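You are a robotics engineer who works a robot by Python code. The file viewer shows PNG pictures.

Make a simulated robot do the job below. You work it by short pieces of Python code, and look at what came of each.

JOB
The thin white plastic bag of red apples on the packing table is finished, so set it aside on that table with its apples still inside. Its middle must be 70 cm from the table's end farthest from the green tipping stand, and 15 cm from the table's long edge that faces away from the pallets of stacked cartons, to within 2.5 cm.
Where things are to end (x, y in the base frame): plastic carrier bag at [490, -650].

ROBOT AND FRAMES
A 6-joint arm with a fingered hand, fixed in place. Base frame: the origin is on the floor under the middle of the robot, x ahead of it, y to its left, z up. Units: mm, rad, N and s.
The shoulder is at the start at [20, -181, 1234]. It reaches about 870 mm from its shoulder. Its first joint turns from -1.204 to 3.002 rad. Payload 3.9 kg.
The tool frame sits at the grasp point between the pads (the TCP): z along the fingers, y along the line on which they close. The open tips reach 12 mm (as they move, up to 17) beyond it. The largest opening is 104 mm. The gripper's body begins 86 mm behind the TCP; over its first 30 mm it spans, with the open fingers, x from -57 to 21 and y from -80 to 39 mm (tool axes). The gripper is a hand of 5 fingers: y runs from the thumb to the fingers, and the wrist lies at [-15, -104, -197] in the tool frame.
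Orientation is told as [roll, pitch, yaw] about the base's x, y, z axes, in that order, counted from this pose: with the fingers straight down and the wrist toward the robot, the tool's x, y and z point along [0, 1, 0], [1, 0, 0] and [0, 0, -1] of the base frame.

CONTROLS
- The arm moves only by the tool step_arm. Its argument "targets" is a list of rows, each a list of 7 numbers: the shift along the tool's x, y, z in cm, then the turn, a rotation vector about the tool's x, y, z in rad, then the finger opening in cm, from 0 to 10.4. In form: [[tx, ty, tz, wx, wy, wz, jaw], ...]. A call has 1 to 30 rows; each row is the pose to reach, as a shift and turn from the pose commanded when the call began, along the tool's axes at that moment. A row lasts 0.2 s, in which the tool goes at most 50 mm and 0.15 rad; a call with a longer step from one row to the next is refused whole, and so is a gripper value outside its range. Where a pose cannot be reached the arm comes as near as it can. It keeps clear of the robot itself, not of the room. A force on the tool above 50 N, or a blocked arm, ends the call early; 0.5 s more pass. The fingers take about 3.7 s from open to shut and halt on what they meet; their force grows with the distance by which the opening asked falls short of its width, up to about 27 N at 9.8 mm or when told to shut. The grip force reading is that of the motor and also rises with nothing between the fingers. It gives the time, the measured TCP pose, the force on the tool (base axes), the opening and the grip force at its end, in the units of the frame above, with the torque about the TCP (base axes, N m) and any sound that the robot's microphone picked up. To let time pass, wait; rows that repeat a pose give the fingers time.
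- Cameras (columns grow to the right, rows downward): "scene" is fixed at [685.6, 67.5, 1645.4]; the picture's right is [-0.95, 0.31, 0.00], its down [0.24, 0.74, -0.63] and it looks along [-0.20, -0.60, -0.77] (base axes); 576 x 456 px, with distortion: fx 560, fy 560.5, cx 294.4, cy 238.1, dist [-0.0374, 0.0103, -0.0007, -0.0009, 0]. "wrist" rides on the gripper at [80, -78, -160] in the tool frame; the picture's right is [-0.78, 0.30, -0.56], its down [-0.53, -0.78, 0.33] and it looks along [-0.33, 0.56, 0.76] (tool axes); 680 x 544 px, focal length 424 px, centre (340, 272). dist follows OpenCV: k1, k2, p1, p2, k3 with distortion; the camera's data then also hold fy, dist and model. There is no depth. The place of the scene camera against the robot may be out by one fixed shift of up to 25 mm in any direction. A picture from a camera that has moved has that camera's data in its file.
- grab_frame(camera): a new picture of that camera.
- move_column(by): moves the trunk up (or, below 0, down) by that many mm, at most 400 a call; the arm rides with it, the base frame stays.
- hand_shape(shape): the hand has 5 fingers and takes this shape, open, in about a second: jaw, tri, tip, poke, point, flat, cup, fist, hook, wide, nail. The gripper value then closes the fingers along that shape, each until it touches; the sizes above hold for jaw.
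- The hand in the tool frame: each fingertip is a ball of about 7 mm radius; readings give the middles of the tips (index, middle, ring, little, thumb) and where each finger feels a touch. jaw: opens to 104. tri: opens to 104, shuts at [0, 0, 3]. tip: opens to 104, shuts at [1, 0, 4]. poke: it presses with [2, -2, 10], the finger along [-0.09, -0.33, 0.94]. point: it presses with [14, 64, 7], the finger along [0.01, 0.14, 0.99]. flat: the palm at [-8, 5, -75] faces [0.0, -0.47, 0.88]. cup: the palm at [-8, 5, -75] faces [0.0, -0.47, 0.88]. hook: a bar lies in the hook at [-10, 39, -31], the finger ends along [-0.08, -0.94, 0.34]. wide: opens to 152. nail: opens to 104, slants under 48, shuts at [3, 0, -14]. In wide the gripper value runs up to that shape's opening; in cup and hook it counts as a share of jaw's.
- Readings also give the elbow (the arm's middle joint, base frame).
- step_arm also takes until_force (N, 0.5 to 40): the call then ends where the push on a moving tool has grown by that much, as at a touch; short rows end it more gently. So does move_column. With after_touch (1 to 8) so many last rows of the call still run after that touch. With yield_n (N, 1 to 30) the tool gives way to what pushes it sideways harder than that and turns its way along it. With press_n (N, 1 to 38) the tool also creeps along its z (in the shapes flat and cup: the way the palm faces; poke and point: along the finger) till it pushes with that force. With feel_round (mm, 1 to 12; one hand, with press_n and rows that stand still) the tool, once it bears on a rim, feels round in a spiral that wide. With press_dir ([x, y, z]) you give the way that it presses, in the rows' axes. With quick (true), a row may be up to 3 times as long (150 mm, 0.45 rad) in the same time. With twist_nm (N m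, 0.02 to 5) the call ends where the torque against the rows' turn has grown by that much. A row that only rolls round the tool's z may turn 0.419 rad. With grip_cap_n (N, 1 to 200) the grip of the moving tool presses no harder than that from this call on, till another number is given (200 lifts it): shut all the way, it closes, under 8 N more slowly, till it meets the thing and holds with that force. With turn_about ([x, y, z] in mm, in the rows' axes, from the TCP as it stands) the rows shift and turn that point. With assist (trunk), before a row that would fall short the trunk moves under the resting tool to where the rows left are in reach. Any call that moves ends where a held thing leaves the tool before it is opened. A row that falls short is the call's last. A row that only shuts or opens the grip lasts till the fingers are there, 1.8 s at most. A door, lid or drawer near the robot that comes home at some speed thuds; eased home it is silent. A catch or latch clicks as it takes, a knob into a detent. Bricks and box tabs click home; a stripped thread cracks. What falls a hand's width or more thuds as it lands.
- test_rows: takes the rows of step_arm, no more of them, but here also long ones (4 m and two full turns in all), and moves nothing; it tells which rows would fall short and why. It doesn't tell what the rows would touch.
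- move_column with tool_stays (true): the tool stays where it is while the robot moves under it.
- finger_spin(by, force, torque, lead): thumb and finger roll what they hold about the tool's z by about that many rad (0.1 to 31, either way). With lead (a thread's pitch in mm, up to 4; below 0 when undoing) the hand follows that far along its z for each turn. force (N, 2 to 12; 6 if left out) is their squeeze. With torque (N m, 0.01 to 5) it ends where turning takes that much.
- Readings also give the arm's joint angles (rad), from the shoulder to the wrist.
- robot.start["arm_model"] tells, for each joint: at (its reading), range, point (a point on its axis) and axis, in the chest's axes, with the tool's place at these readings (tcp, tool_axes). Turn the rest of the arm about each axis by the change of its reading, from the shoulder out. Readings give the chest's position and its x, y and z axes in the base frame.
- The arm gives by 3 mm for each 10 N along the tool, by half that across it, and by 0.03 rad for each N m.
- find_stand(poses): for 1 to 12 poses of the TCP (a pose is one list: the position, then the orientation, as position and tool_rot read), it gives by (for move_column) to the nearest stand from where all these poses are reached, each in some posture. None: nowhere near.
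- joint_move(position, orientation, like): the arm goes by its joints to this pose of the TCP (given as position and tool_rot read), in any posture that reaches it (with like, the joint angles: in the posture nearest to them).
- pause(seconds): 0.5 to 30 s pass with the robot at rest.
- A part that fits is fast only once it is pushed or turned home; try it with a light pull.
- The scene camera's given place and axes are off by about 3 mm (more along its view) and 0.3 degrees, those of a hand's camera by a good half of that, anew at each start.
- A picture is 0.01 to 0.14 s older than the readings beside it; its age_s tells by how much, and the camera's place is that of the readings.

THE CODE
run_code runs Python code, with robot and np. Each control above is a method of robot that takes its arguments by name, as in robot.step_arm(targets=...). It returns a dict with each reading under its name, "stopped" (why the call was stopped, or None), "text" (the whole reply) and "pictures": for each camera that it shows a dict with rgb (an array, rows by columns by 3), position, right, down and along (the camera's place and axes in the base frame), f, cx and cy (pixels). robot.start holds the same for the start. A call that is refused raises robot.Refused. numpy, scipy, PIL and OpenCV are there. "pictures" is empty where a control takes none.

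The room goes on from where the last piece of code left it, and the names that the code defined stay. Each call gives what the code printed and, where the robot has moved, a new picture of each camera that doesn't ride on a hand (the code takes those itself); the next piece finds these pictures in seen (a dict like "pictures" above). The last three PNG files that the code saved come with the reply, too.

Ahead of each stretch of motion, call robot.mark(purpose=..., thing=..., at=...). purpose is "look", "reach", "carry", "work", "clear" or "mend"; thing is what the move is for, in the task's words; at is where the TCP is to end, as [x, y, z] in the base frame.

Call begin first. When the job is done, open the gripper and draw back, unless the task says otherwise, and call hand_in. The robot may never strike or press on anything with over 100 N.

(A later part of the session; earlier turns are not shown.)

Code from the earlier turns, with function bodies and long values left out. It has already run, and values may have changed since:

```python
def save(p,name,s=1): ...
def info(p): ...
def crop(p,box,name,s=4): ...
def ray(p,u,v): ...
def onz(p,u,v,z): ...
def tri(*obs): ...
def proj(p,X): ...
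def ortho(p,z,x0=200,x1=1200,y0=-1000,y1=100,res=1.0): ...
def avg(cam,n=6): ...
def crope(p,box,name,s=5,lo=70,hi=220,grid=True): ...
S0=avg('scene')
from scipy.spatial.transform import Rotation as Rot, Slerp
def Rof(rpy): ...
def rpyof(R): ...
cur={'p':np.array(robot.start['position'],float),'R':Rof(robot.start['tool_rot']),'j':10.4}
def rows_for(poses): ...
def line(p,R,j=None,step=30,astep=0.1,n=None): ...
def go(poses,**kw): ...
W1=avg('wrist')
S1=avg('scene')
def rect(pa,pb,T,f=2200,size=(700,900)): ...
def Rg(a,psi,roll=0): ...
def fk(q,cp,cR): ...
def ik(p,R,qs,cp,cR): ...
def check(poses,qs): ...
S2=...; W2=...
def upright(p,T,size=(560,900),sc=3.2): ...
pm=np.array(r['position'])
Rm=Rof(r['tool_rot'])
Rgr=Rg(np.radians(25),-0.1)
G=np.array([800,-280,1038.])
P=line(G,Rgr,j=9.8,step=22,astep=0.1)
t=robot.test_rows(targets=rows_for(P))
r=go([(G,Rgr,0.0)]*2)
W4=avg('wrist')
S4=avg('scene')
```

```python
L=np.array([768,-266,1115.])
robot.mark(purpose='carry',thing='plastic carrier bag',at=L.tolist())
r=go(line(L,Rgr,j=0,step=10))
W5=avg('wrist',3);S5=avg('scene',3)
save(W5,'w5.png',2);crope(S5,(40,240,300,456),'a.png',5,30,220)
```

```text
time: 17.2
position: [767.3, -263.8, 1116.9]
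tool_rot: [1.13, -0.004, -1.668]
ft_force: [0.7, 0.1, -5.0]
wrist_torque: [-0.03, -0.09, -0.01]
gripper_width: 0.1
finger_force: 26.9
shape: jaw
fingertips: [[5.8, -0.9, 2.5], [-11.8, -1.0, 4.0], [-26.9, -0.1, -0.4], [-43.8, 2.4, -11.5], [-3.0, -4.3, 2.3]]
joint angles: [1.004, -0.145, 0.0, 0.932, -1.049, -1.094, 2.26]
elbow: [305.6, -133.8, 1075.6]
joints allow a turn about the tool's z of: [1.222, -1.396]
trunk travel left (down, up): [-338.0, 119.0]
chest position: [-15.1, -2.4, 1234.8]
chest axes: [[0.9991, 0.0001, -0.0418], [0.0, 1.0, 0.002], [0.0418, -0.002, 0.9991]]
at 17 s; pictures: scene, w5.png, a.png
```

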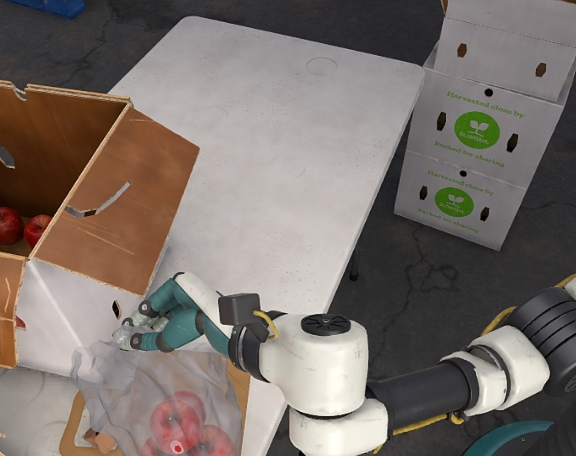

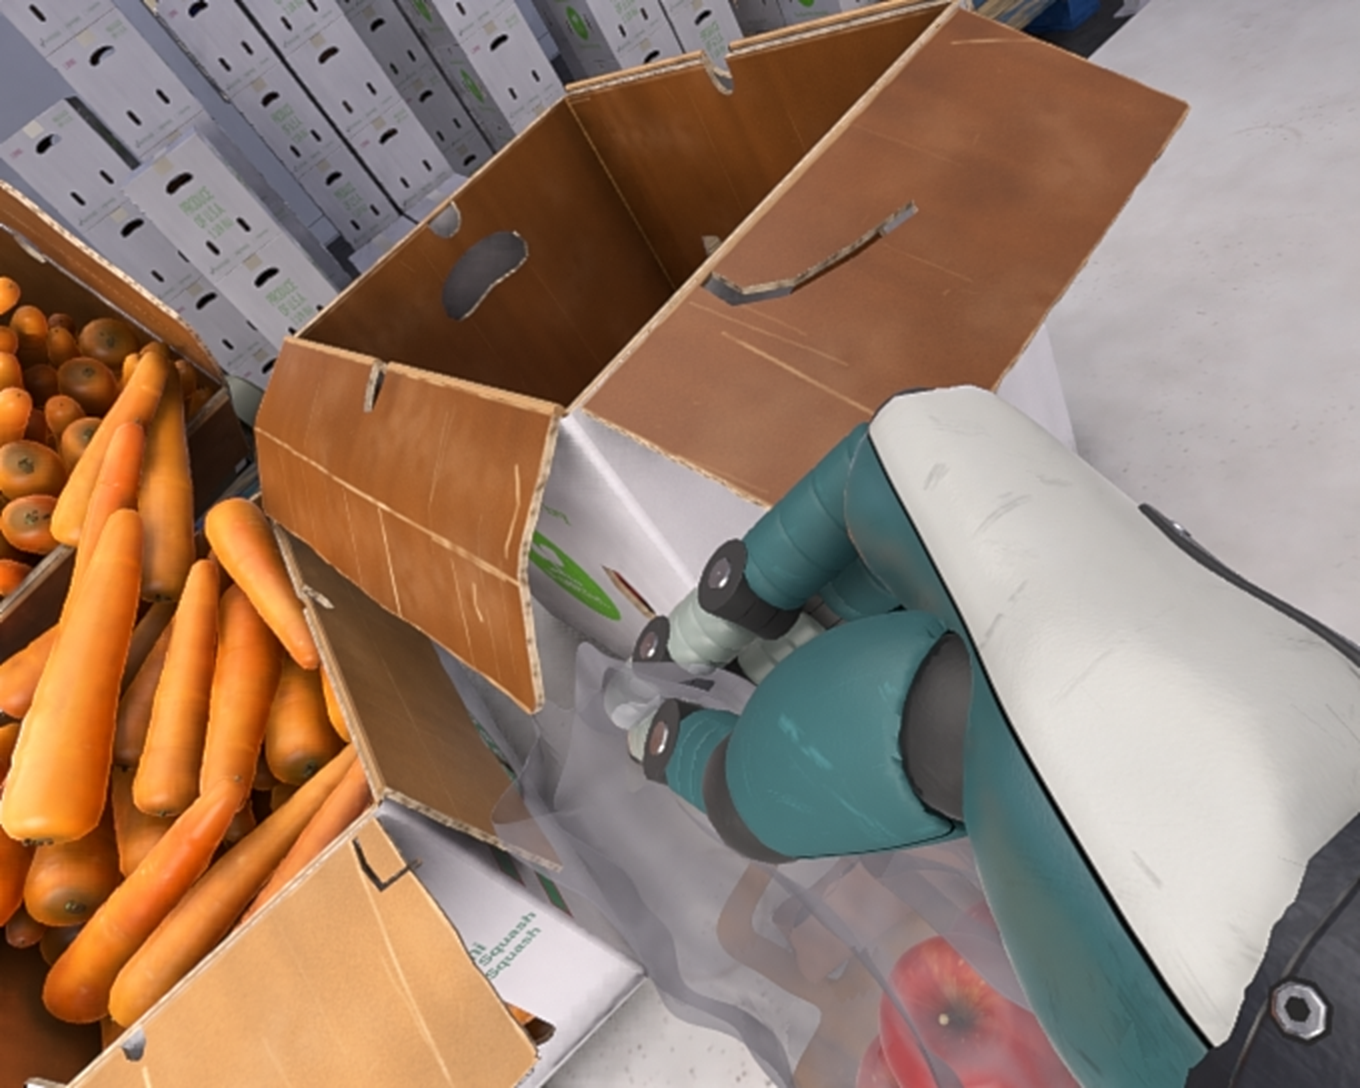

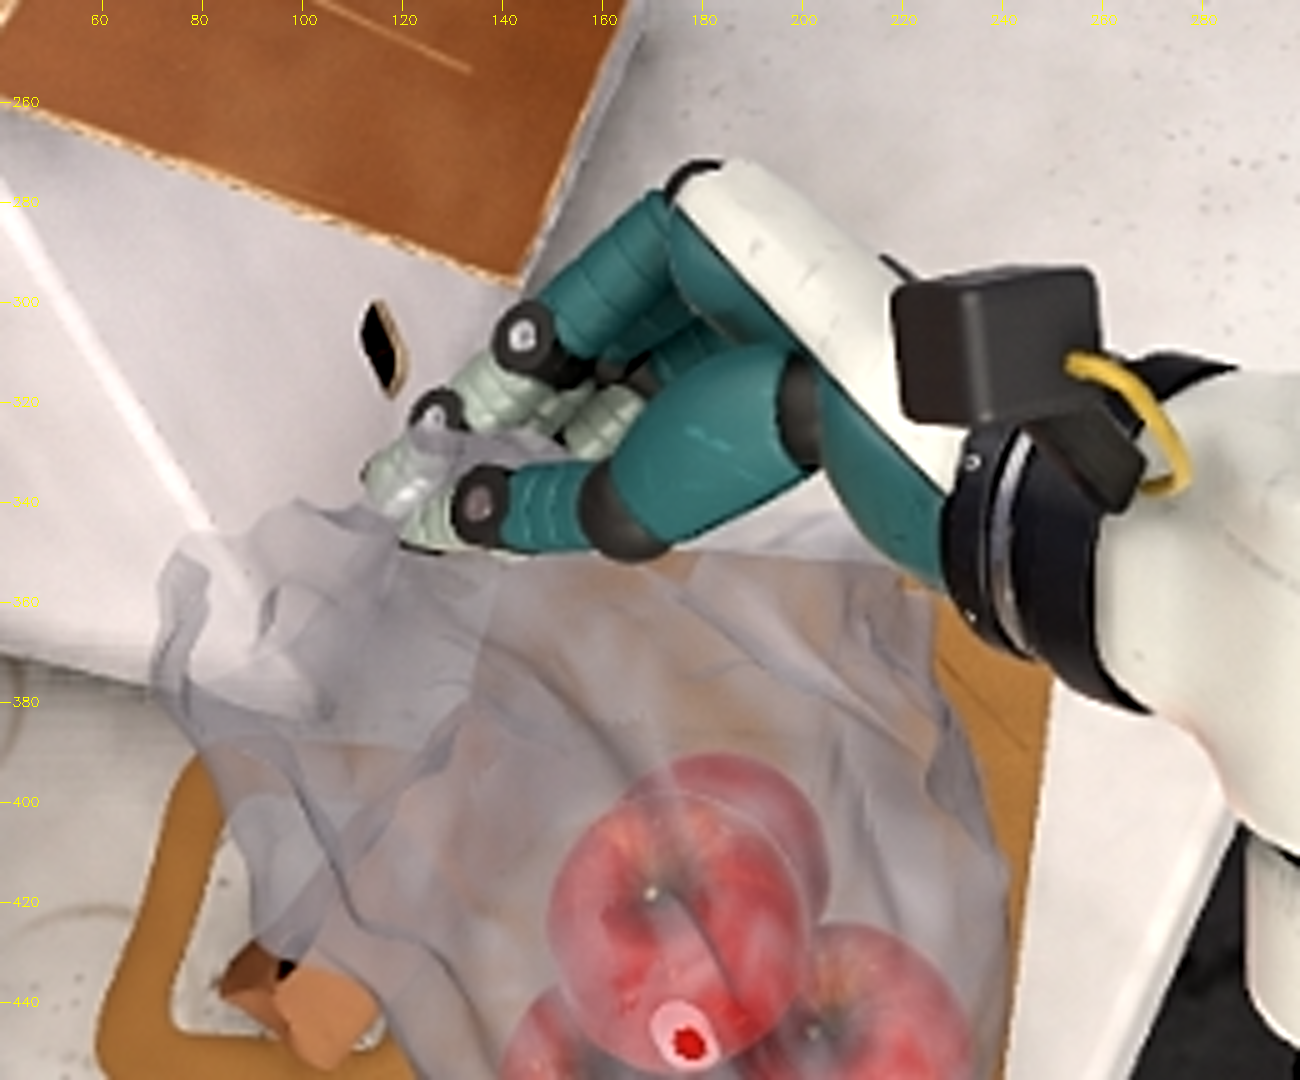

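```python
X,e=tri((S5,169.5,418),(W5,472,510));print('stem',X,e)
def bez(cps,R1,n,j):
    cps=np.array(cps,float);ts=np.linspace(0,1,400)[:,None]
    C=(1-ts)**3*cps[0]+3*(1-ts)**2*ts*cps[1]+3*(1-ts)*ts**2*cps[2]+ts**3*cps[3]
    s=np.r_[0,np.cumsum(np.linalg.norm(np.diff(C,axis=0),axis=1))];s/=s[-1]
    sl=Slerp([0,1],Rot.from_matrix([cur['R'],R1]));out=[]
    for i in range(1,n+1):
        t=i/n;u=10*t**3-15*t**4+6*t**5;u=min(u,1)
        out.append((np.array([np.interp(u,s,C[:,k]) for k in range(3)]),sl(u).as_matrix(),j))
    return out
Rpl=Rg(np.radians(25),-0.45)
P=bez([L,(600,-215,1145),(530,-420,1135),(490,-650,1110)],Rpl,28,0)
print('flap clearance',min(np.linalg.norm(p[:2]-[746,-360]) for p,_,_ in P),min(np.linalg.norm(p[:2]-[622,-640]) for p,_,_ in P))
check(P[::4]+P[-1:],np.array(r['joint angles']))
t=robot.test_rows(targets=rows_for(P));print(t['text'])
if X[2]>885 and t['text'].startswith('every row'):
    robot.mark(purpose='carry',thing='plastic carrier bag',at=[490,-650,1110])
    r=go(P)
    W6=avg('wrist',2);S6=avg('scene',2)
    save(W6,'w6.png',2);crope(S6,(170,80,390,290),'a.png',5,30,220)
```

```text
stem [ 755.7 -251.6  922.3] [0.5, 0.5]
flap clearance 96.55459253608056 128.1185922278286
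[ 768. -266. 1115.] [ 1.01 -0.14  0.    0.89 -1.05 -1.08  2.29] 0.0 elbow [ 309. -137. 1075.] wrist [ 594. -143. 1185.]
[ 746. -261. 1119.] [ 0.95 -0.16  0.    1.03 -1.06 -1.14  2.23] 0.0 elbow [ 298. -128. 1059.] wrist [ 574. -136. 1189.]
[ 667. -268. 1130.] [ 0.78 -0.22  0.    1.42 -1.08 -1.27  2.05] 0.0 elbow [ 260. -110. 1015.] wrist [ 502. -135. 1199.]
[ 577. -359. 1133.] [ 0.62 -0.03  0.    1.8  -0.91 -1.42  1.9 ] 0.0 elbow [ 226. -171.  973.] wrist [ 424. -212. 1203.]
[ 526. -490. 1125.] [ 0.47  0.44  0.    1.9  -0.54 -1.55  2.08] 0.0 elbow [ 172. -323.  974.] wrist [ 386. -329. 1195.]
[ 500. -595. 1116.] [ 0.3   0.84  0.    1.81 -0.24 -1.48  2.38] 0.0 elbow [ 107. -428. 1028.] wrist [ 373. -425. 1186.]
[ 491. -644. 1111.] [ 0.22  0.99  0.    1.73 -0.14 -1.4   2.51] 0.0 elbow [  84. -458. 1060.] wrist [ 369. -470. 1180.]
[ 490. -650. 1110.] [ 0.22  1.    0.    1.72 -0.13 -1.39  2.52] 0.0 elbow [  82. -461. 1063.] wrist [ 369. -475. 1180.]
every row is in reach
fingertips at the last pose, as now bent (base frame): [[494.0, -651.0, 1117.0], [488.0, -648.0, 1100.0], [479.0, -644.0, 1088.0], [462.0, -639.0, 1079.0], [492.0, -645.0, 1109.0]]
time: 23.6
position: [489.9, -649.1, 1113.1]
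tool_rot: [1.136, -0.001, -2.018]
ft_force: [0.5, -0.2, -5.9]
wrist_torque: [-0.08, -0.01, -0.04]
gripper_width: 0.1
finger_force: 26.3
shape: jaw
fingertips: [[5.8, -0.9, 2.5], [-11.8, -1.0, 4.0], [-28.1, 0.6, 0.2], [-43.8, 2.4, -11.5], [-2.9, -3.9, 2.2]]
joint angles: [0.208, 1.019, 0.0, 1.745, -0.117, -1.405, 2.529]
elbow: [78.4, -463.7, 1067.5]
joints allow a turn about the tool's z of: [0.873, -0.524]
trunk travel left (down, up): [-338.0, 119.0]
chest position: [-18.5, -5.5, 1234.5]
chest axes: [[0.9992, 0.0002, -0.0397], [0.0, 1.0, 0.0049], [0.0397, -0.0049, 0.9992]]
at 24 s; pictures: scene, w6.png, a.png
```

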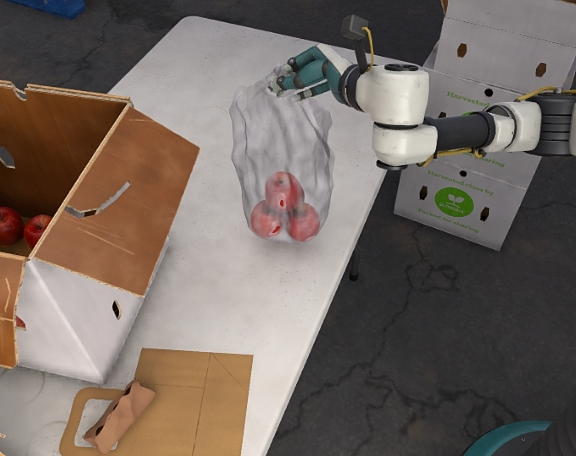

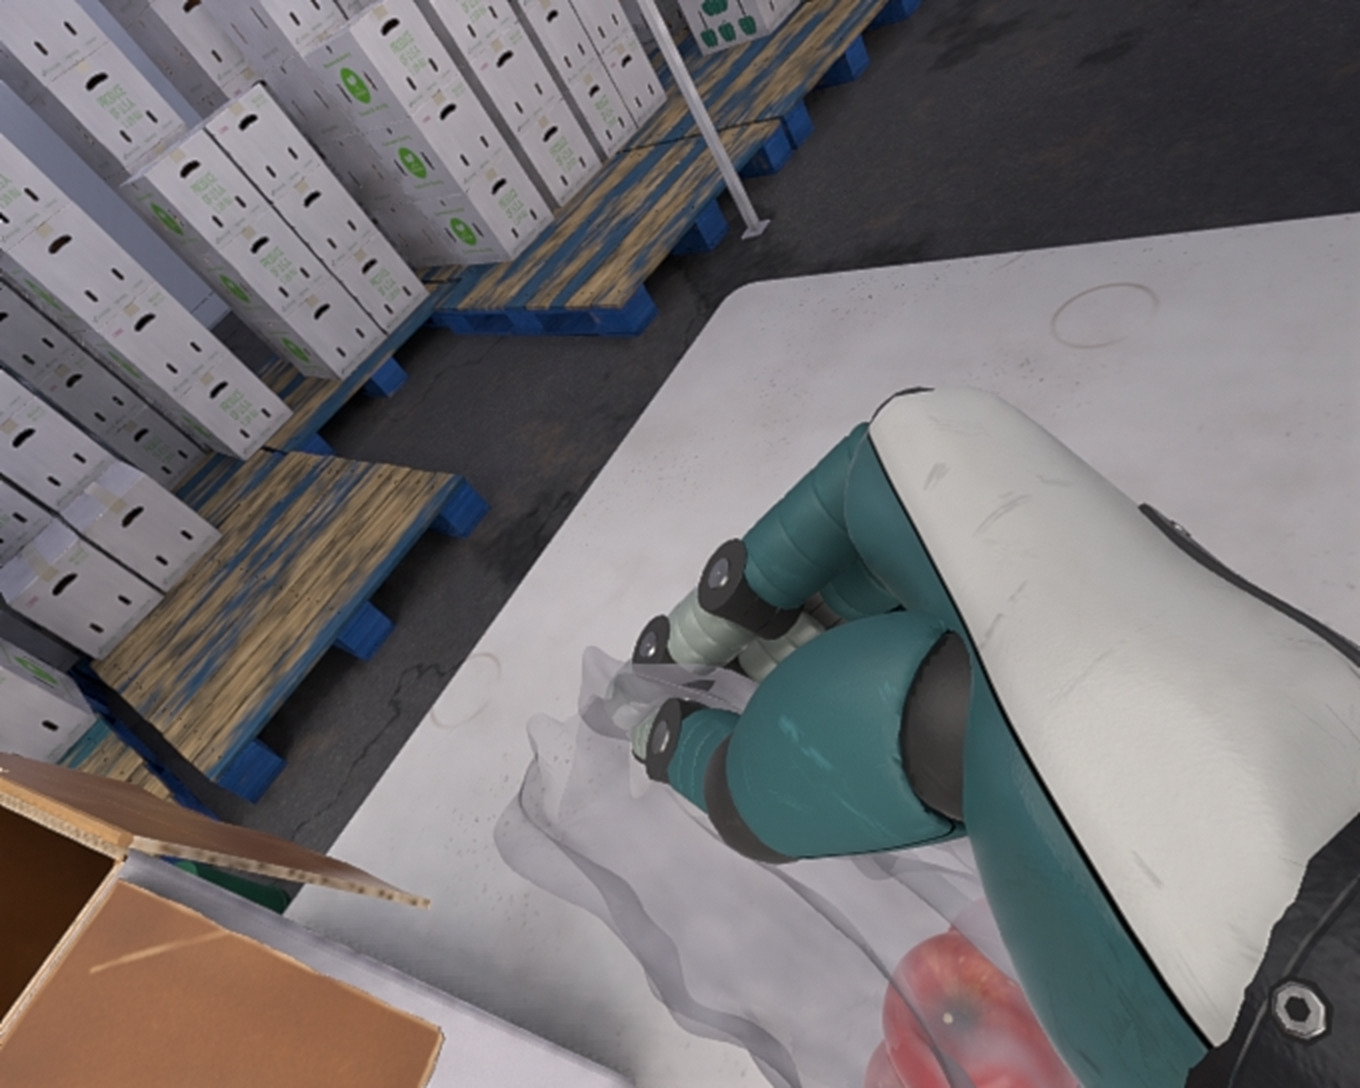

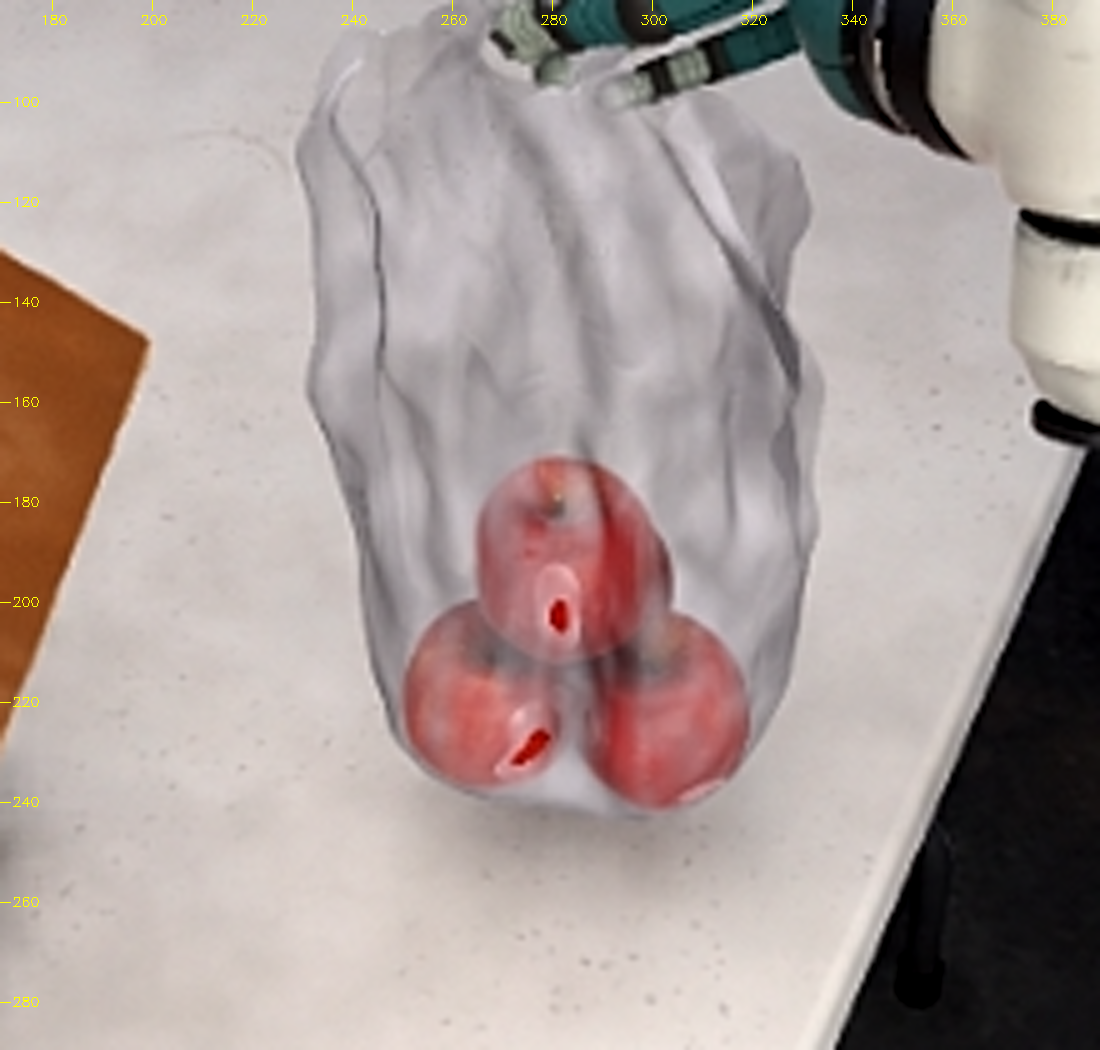

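```python
X,e=tri((S6,281,179),(W6,474,509));print('stem',X,e)
dz=X[2]-861
print('top',onz(S6,282,191,X[2]-33))
for uv in [(266,218),(303,221),(288,196)]: print(onz(S6,*uv,772+dz))
for uv in [(229,111),(331,120)]: print('shoulder',onz(S6,*uv,1050))
for uv in [(231,157),(334,158)]: print('mid',onz(S6,*uv,950))
pm=np.array(r['position']);Rm=Rof(r['tool_rot'])
for t in r['fingertips']: print(proj(S6,pm+Rm@t).round(1))
for z in (740,775,830,900,1000,1110): print(z,proj(S6,[490,-650,z]).round(1))
print('ring',tri((S6,321.5,65.5),(W6,552,157.5)))
print('table corner',tri((S6,187,16.5),(W6,368,144)))
a=onz(S0,358,236,738);b=onz(S0,415,100,738);c=onz(S0,400,60,738);d=onz(S0,220,20,738);print(a,b,c,d)
def dl(p,a,b):
    u=(b-a)[:2]/np.linalg.norm((b-a)[:2]);v=np.array(p)[:2]-a[:2];return abs(u[0]*v[1]-u[1]*v[0])
print(dl([490,-650],a,b),dl([490,-650],c,d))
for i in range(3):
    s=robot.grab_frame(camera='scene')['pictures']['scene'];im=np.asarray(s['rgb'],float)[160:260,235:335]
    m=(im[...,0]-im[...,1])>35;print(np.argwhere(m).mean(0)[::-1]+[235,160])
```

```text
stem [ 482.9 -632.2  922.1] [1.6, 1.6]
top [ 482.29 -634.62  889.1 ]
[ 517.86 -627.25  833.1 ]
[ 452.42 -597.99  833.1 ]
[ 459.93 -669.73  833.1 ]
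shoulder [ 555.39 -691.52 1050.  ]
shoulder [ 399.96 -616.17 1050.  ]
mid [ 561.59 -688.55  950.  ]
mid [ 384.34 -628.27  950.  ]
[269.1  84.6]
[273.2  93.7]
[279.9 100.4]
[290.6 105.3]
[271.4  90.1]
740 [277.5 236.5]
775 [277.1 225.6]
830 [276.4 207.5]
900 [275.5 182.2]
1000 [274.  141.2]
1110 [272.   88.1]
ring (array([  255.8, -1034.2,   857.7]), [3.6, 3.6])
table corner (array([  503.1, -1572.8,   738.5]), [5.9, 5.9])
[ 328.52 -600.81  738.  ] [  11. -984.  738.] [  -29.52 -1164.37   738.  ] [  407.72 -1532.9    738.  ]
155.72552221074545 728.1184607370933
[284.29 211.17]
[284.29 211.28]
[284.29 211.24]
at 27 s; pictures: none, as the robot has not moved
```

```python
D=np.array([499,-663,1034.])
P=bez([cur['p'],(498,-662,1100),(499,-663,1085),D],Rpl,15,0)
robot.mark(purpose='carry',thing='plastic carrier bag',at=D.tolist())
r=go(P)
W7=avg('wrist',2);S7=avg('scene',2)
save(W7,'w7.png',2);crope(S7,(170,80,390,290),'a.png',5,30,220)
```

```text
time: 31.2
position: [498.3, -661.3, 1037.1]
tool_rot: [1.136, 0.001, -2.018]
ft_force: [0.6, -0.6, 1.0]
wrist_torque: [0.0, 0.02, -0.01]
gripper_width: 0.1
finger_force: 27.3
shape: jaw
fingertips: [[5.8, -0.9, 2.5], [-12.5, -2.0, 4.1], [-26.5, 0.0, -0.4], [-43.3, 1.2, -11.8], [-4.4, -4.1, 2.4]]
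joint angles: [0.192, 0.871, 0.0, 1.571, -0.272, -1.227, 2.566]
elbow: [82.1, -433.2, 1027.7]
joints allow a turn about the tool's z of: [0.873, -1.396]
trunk travel left (down, up): [-338.0, 119.0]
chest position: [-19.7, -4.7, 1234.4]
chest axes: [[0.9992, 0.0002, -0.0392], [0.0, 1.0, 0.004], [0.0392, -0.004, 0.9992]]
at 31 s; pictures: scene, w7.png, a.png
```

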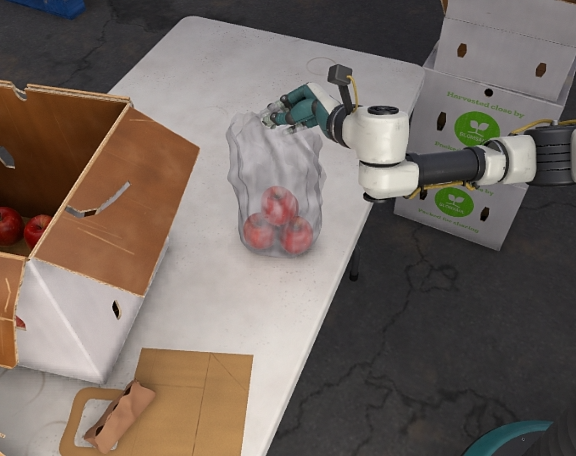

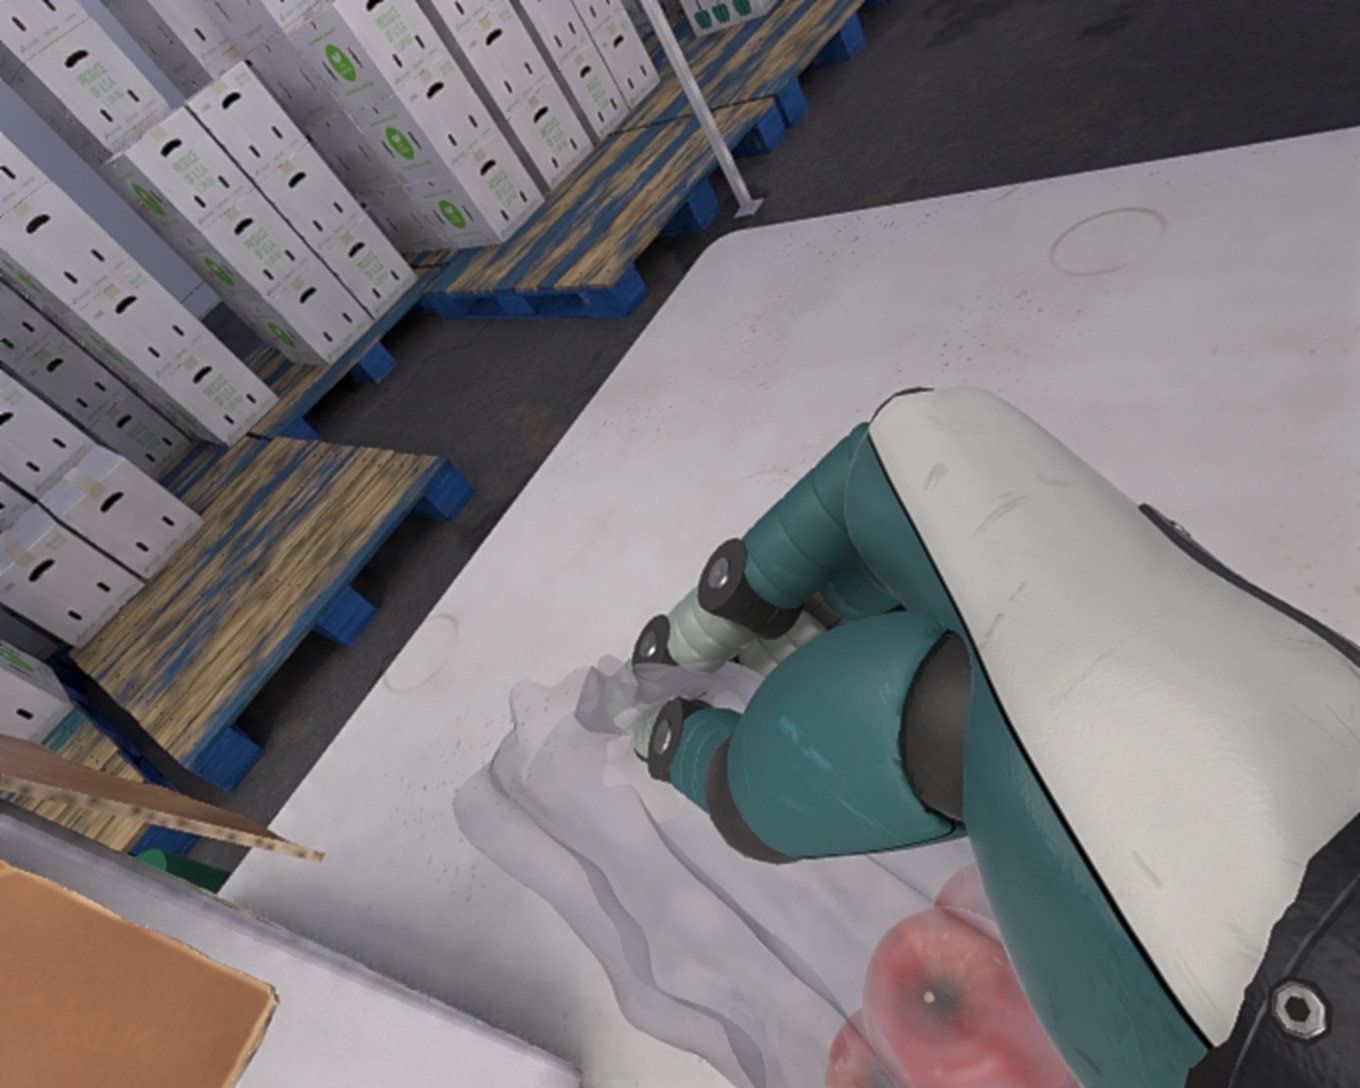

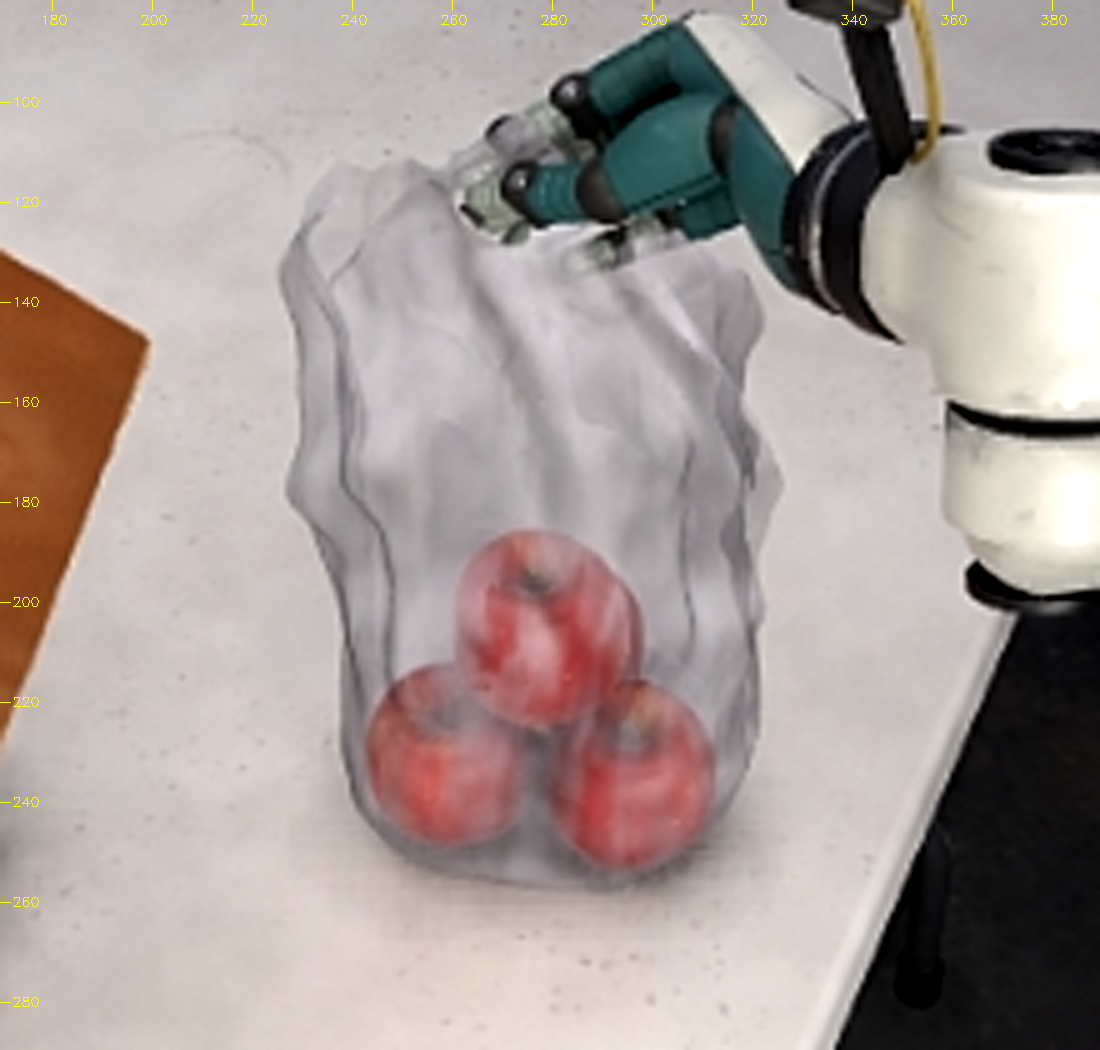

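```python
X,e=tri((S7,276.5,193),(W7,464.5,498.5));print('stem',X,e)
ap=[onz(S7,278,205,X[2]-33)]+[onz(S7,*uv,772) for uv in [(258.5,230.5),(296,234.5),(283,210)]]
print(np.array(ap));c=np.mean(ap,0);print('apples',c)
if np.linalg.norm(c[:2]-[490,-650])<15:
    robot.mark(purpose='clear',thing='plastic carrier bag',at=D.tolist())
    r=go([(D,Rpl,10.4)]*2)
    W8=avg('wrist',2);S8=avg('scene',2)
    save(W8,'w8.png',2);crope(S8,(170,70,390,280),'a.png',5,30,220)
```

```text
stem [ 490.  -641.2  878.8] [1.4, 1.4]
[[ 489.09 -641.35  845.8 ]
 [ 529.16 -651.75  772.  ]
 [ 459.84 -618.17  772.  ]
 [ 465.11 -689.94  772.  ]]
apples [ 485.8  -650.3   790.45]
time: 35.8
position: [498.3, -661.3, 1036.9]
tool_rot: [1.134, 0.001, -2.018]
ft_force: [-0.5, -0.3, 0.2]
mean force: [-0.01, -0.2, 0.05]
wrist_torque: [-0.02, 0.02, 0.03]
gripper_width: 97.5
finger_force: 0.2
shape: jaw
fingertips: [[5.6, 59.1, 3.2], [-11.8, 59.9, 3.6], [-27.7, 59.6, -0.4], [-43.3, 56.6, -19.0], [1.0, -58.6, 2.2]]
joint angles: [0.192, 0.871, 0.0, 1.571, -0.272, -1.227, 2.566]
elbow: [82.1, -433.2, 1027.7]
joints allow a turn about the tool's z of: [0.873, -1.396]
trunk travel left (down, up): [-338.0, 119.0]
chest position: [-19.6, -4.8, 1234.4]
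chest axes: [[0.9992, 0.0002, -0.0392], [0.0, 1.0, 0.004], [0.0392, -0.004, 0.9992]]
at 36 s; pictures: scene, w8.png, a.png
```

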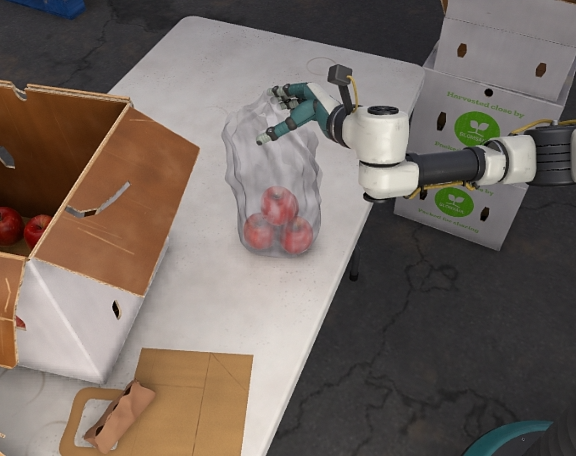

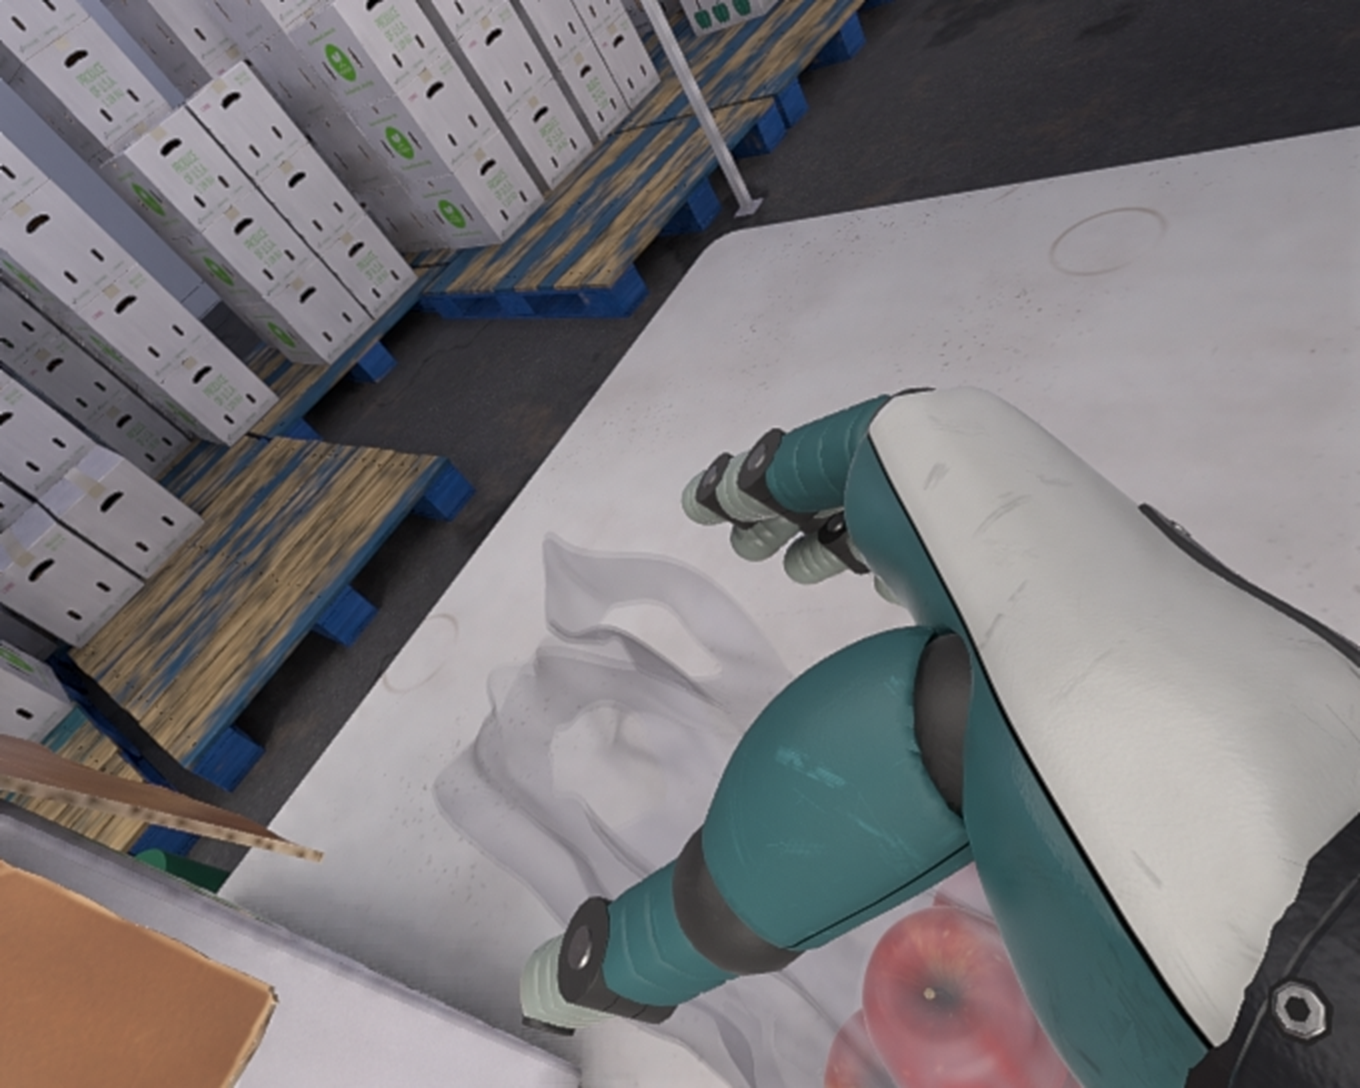

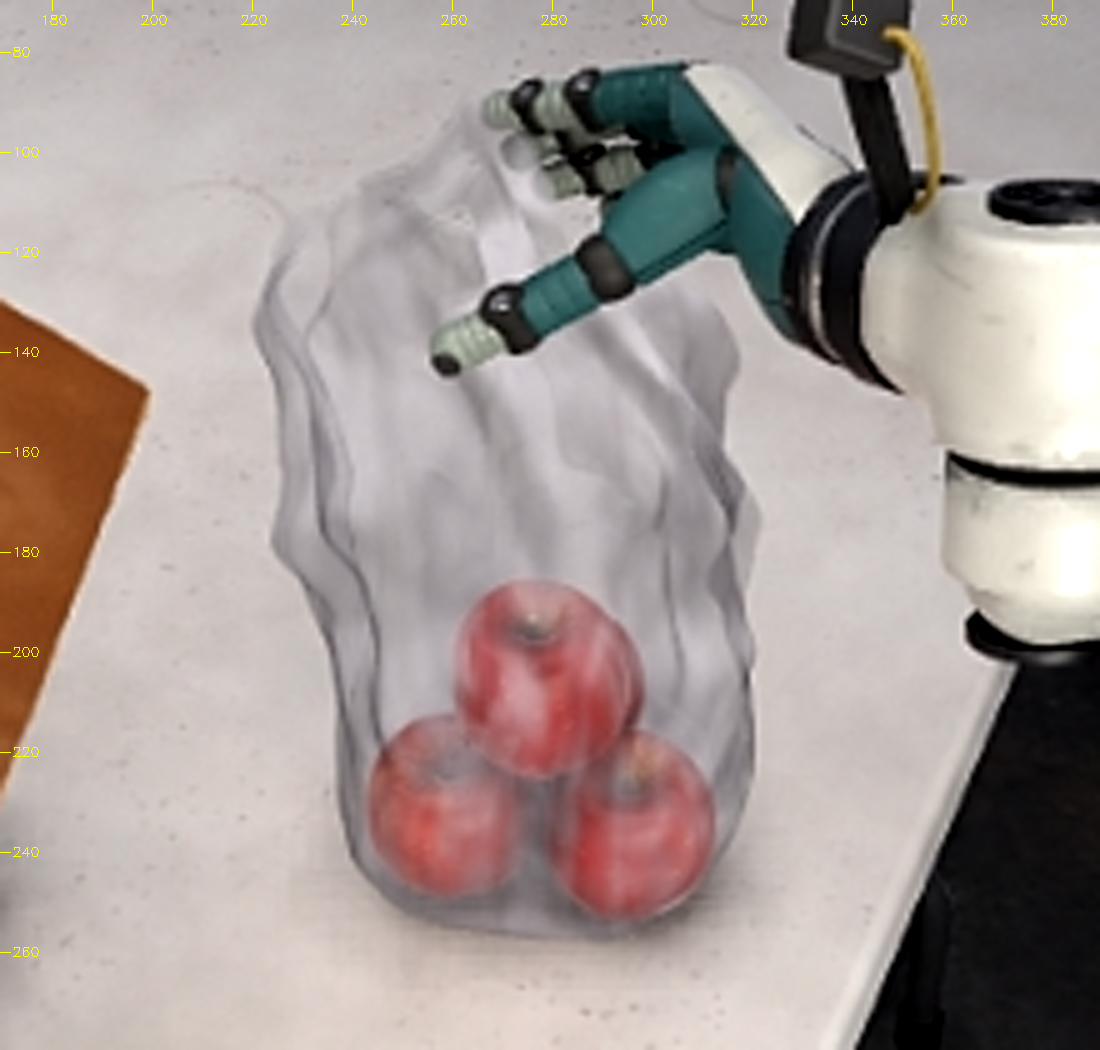

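```python
E=D+np.array([-95,46,135.])
P=line(E,Rpl,j=10.4,step=32)
t=robot.test_rows(targets=rows_for(P));print(t['text'])
if t['text'].startswith('every row'):
    robot.mark(purpose='clear',thing='plastic carrier bag',at=E.tolist())
    r=go(P)
    W9=avg('wrist',4);S9=avg('scene',4)
    save(W9,'w9.png',2);crope(S9,(170,70,390,280),'a.png',5,60,210)
```

```text
would fall short: row 4, 5, 6, 7, 8, 9 (row 4: the arm can't take that pose from this posture; short by 9.0 mm and 0.0 rad; the last pose is in reach with the trunk moved by -250.0 mm; with assist the robot looks for a place from which the rows are in reach)
fingertips at the last pose, as now bent (base frame): [[382.0, -672.0, 1176.0], [377.0, -669.0, 1160.0], [367.0, -665.0, 1147.0], [347.0, -651.0, 1141.0], [431.0, -564.0, 1172.0]]
at 38 s; pictures: scene
```

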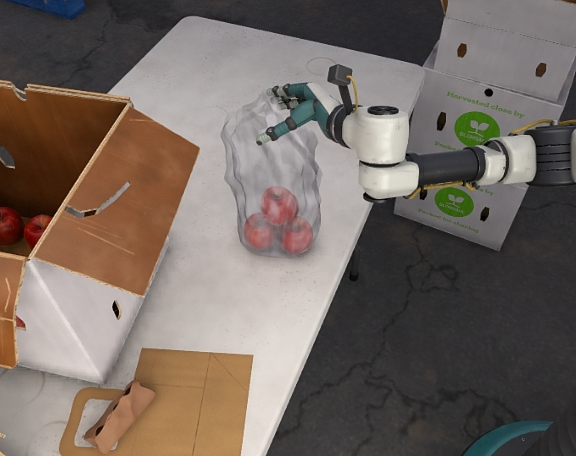

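```python
check(P[::2],np.array(r['joint angles']))
for off,a,psi in [((-30,15,150),25,-0.45),((0,0,160),25,-0.45),((-40,30,160),25,-0.7),((-50,40,160),15,-0.7),((-30,30,160),10,-0.6),((-60,50,150),25,-0.85)]:
    PP=line(D+off,Rg(np.radians(a),psi),j=10.4,step=32)
    print(off,a,psi,robot.test_rows(targets=rows_for(PP))['text'].split('\n')[0][:200]);check(PP[-1:],np.array(r['joint angles']))
```

```text
[ 496. -661. 1039.] [ 0.18  0.88  0.    1.57 -0.26 -1.22  2.58] 0.0 elbow [  80. -438. 1030.] wrist [ 375. -487. 1108.]
[ 474. -651. 1069.] [ 0.04  1.06  0.    1.73 -0.13 -1.33  2.69] 0.0 elbow [  51. -471. 1072.] wrist [ 353. -476. 1139.]
[ 444. -636. 1113.] [-0.12  1.32  0.    1.91  0.05 -1.51  2.9 ] 15.6 elbow [  38. -503. 1150.] wrist [ 343. -452. 1180.]
[ 416. -623. 1152.] [ 0.01  1.29  0.    2.    0.06 -1.71  2.78] 33.8 elbow [  48. -501. 1143.] wrist [ 340. -426. 1220.]
[ 404. -617. 1169.] [ 0.08  1.28  0.    2.04  0.07 -1.8   2.72] 40.1 elbow [  54. -499. 1140.] wrist [ 337. -416. 1240.]
(-30, 15, 150) 25 -0.45 would fall short: row 7, 8 (row 7: the arm can't take that pose from this posture; short by 9.0 mm and 0.0 rad; the last pose is in reach with the trunk moved by 50.0 mm; with assist the robot looks f
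[ 469. -648. 1184.] [ 0.12  1.34  0.    1.86  0.16 -1.49  2.69] 3.0 elbow [  56. -505. 1161.] wrist [ 352. -472. 1254.]
(0, 0, 160) 25 -0.45 every row is in reach
[ 499. -663. 1194.] [ 0.49  0.98  0.    1.67 -0.08 -1.46  2.28] 0.0 elbow [ 128. -458. 1082.] wrist [ 378. -488. 1264.]
(-40, 30, 160) 25 -0.7 every row is in reach
[ 459. -633. 1194.] [ 0.56  0.82  0.    1.73 -0.37 -1.74  2.26] 0.0 elbow [ 159. -424. 1053.] wrist [ 385. -434. 1264.]
(-50, 40, 160) 15 -0.7 every row is in reach
[ 449. -623. 1194.] [ 0.39  0.88  0.    1.82 -0.43 -1.68  2.49] 0.0 elbow [ 122. -437. 1045.] wrist [ 368. -418. 1231.]
(-30, 30, 160) 10 -0.6 every row is in reach
[ 469. -633. 1194.] [ 0.31  0.95  0.    1.79 -0.38 -1.51  2.63] 0.0 elbow [ 101. -451. 1056.] wrist [ 366. -436. 1214.]
(-60, 50, 150) 25 -0.85 every row is in reach
[ 439. -613. 1184.] [ 0.59  0.71  0.    1.72 -0.57 -1.85  2.25] 0.0 elbow [ 179. -397. 1036.] wrist [ 395. -405. 1254.]
at 41 s; pictures: scene
```

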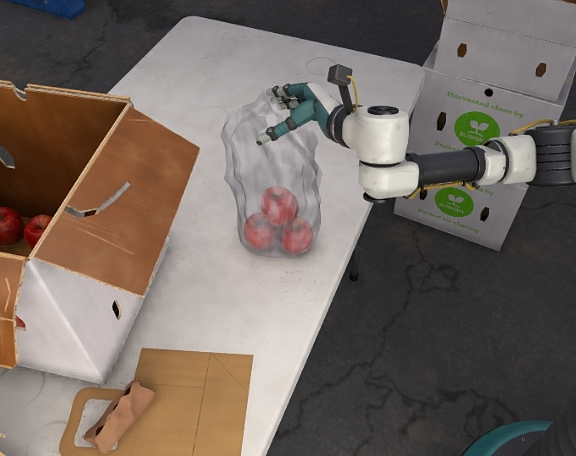

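```python
E=D+np.array([-40,32,185.])
P=line(E,Rg(np.radians(25),-0.7),j=10.4,step=35)
t=robot.test_rows(targets=rows_for(P));print(t['text'])
if t['text'].startswith('every row'):
    robot.mark(purpose='clear',thing='plastic carrier bag',at=E.tolist())
    r=go(P)
    W9=avg('wrist',4);S9=avg('scene',4)
    save(W9,'w9.png',2);crope(S9,(170,70,390,280),'a.png',5,60,210)
```

```text
every row is in reach
fingertips at the last pose, as now bent (base frame): [[424.0, -679.0, 1226.0], [420.0, -675.0, 1210.0], [411.0, -669.0, 1197.0], [395.0, -650.0, 1191.0], [498.0, -586.0, 1222.0]]
time: 44.9
position: [457.0, -631.3, 1222.8]
tool_rot: [1.136, -0.002, -2.269]
ft_force: [0.5, 0.4, 0.6]
wrist_torque: [0.01, -0.02, 0.02]
gripper_width: 97.5
finger_force: 0.2
shape: jaw
fingertips: [[5.6, 59.1, 3.2], [-11.8, 59.9, 3.6], [-27.7, 59.6, -0.4], [-43.3, 56.6, -19.0], [1.0, -58.6, 2.2]]
joint angles: [0.658, 0.796, 0.0, 1.735, -0.405, -1.778, 2.161]
elbow: [180.9, -418.5, 1063.5]
joints allow a turn about the tool's z of: [0.524, -0.524]
trunk travel left (down, up): [-338.0, 119.0]
chest position: [-19.2, -4.5, 1234.4]
chest axes: [[0.9992, 0.0001, -0.0396], [0.0, 1.0, 0.0038], [0.0396, -0.0038, 0.9992]]
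at 46 s; pictures: scene, w9.png, a.png
```

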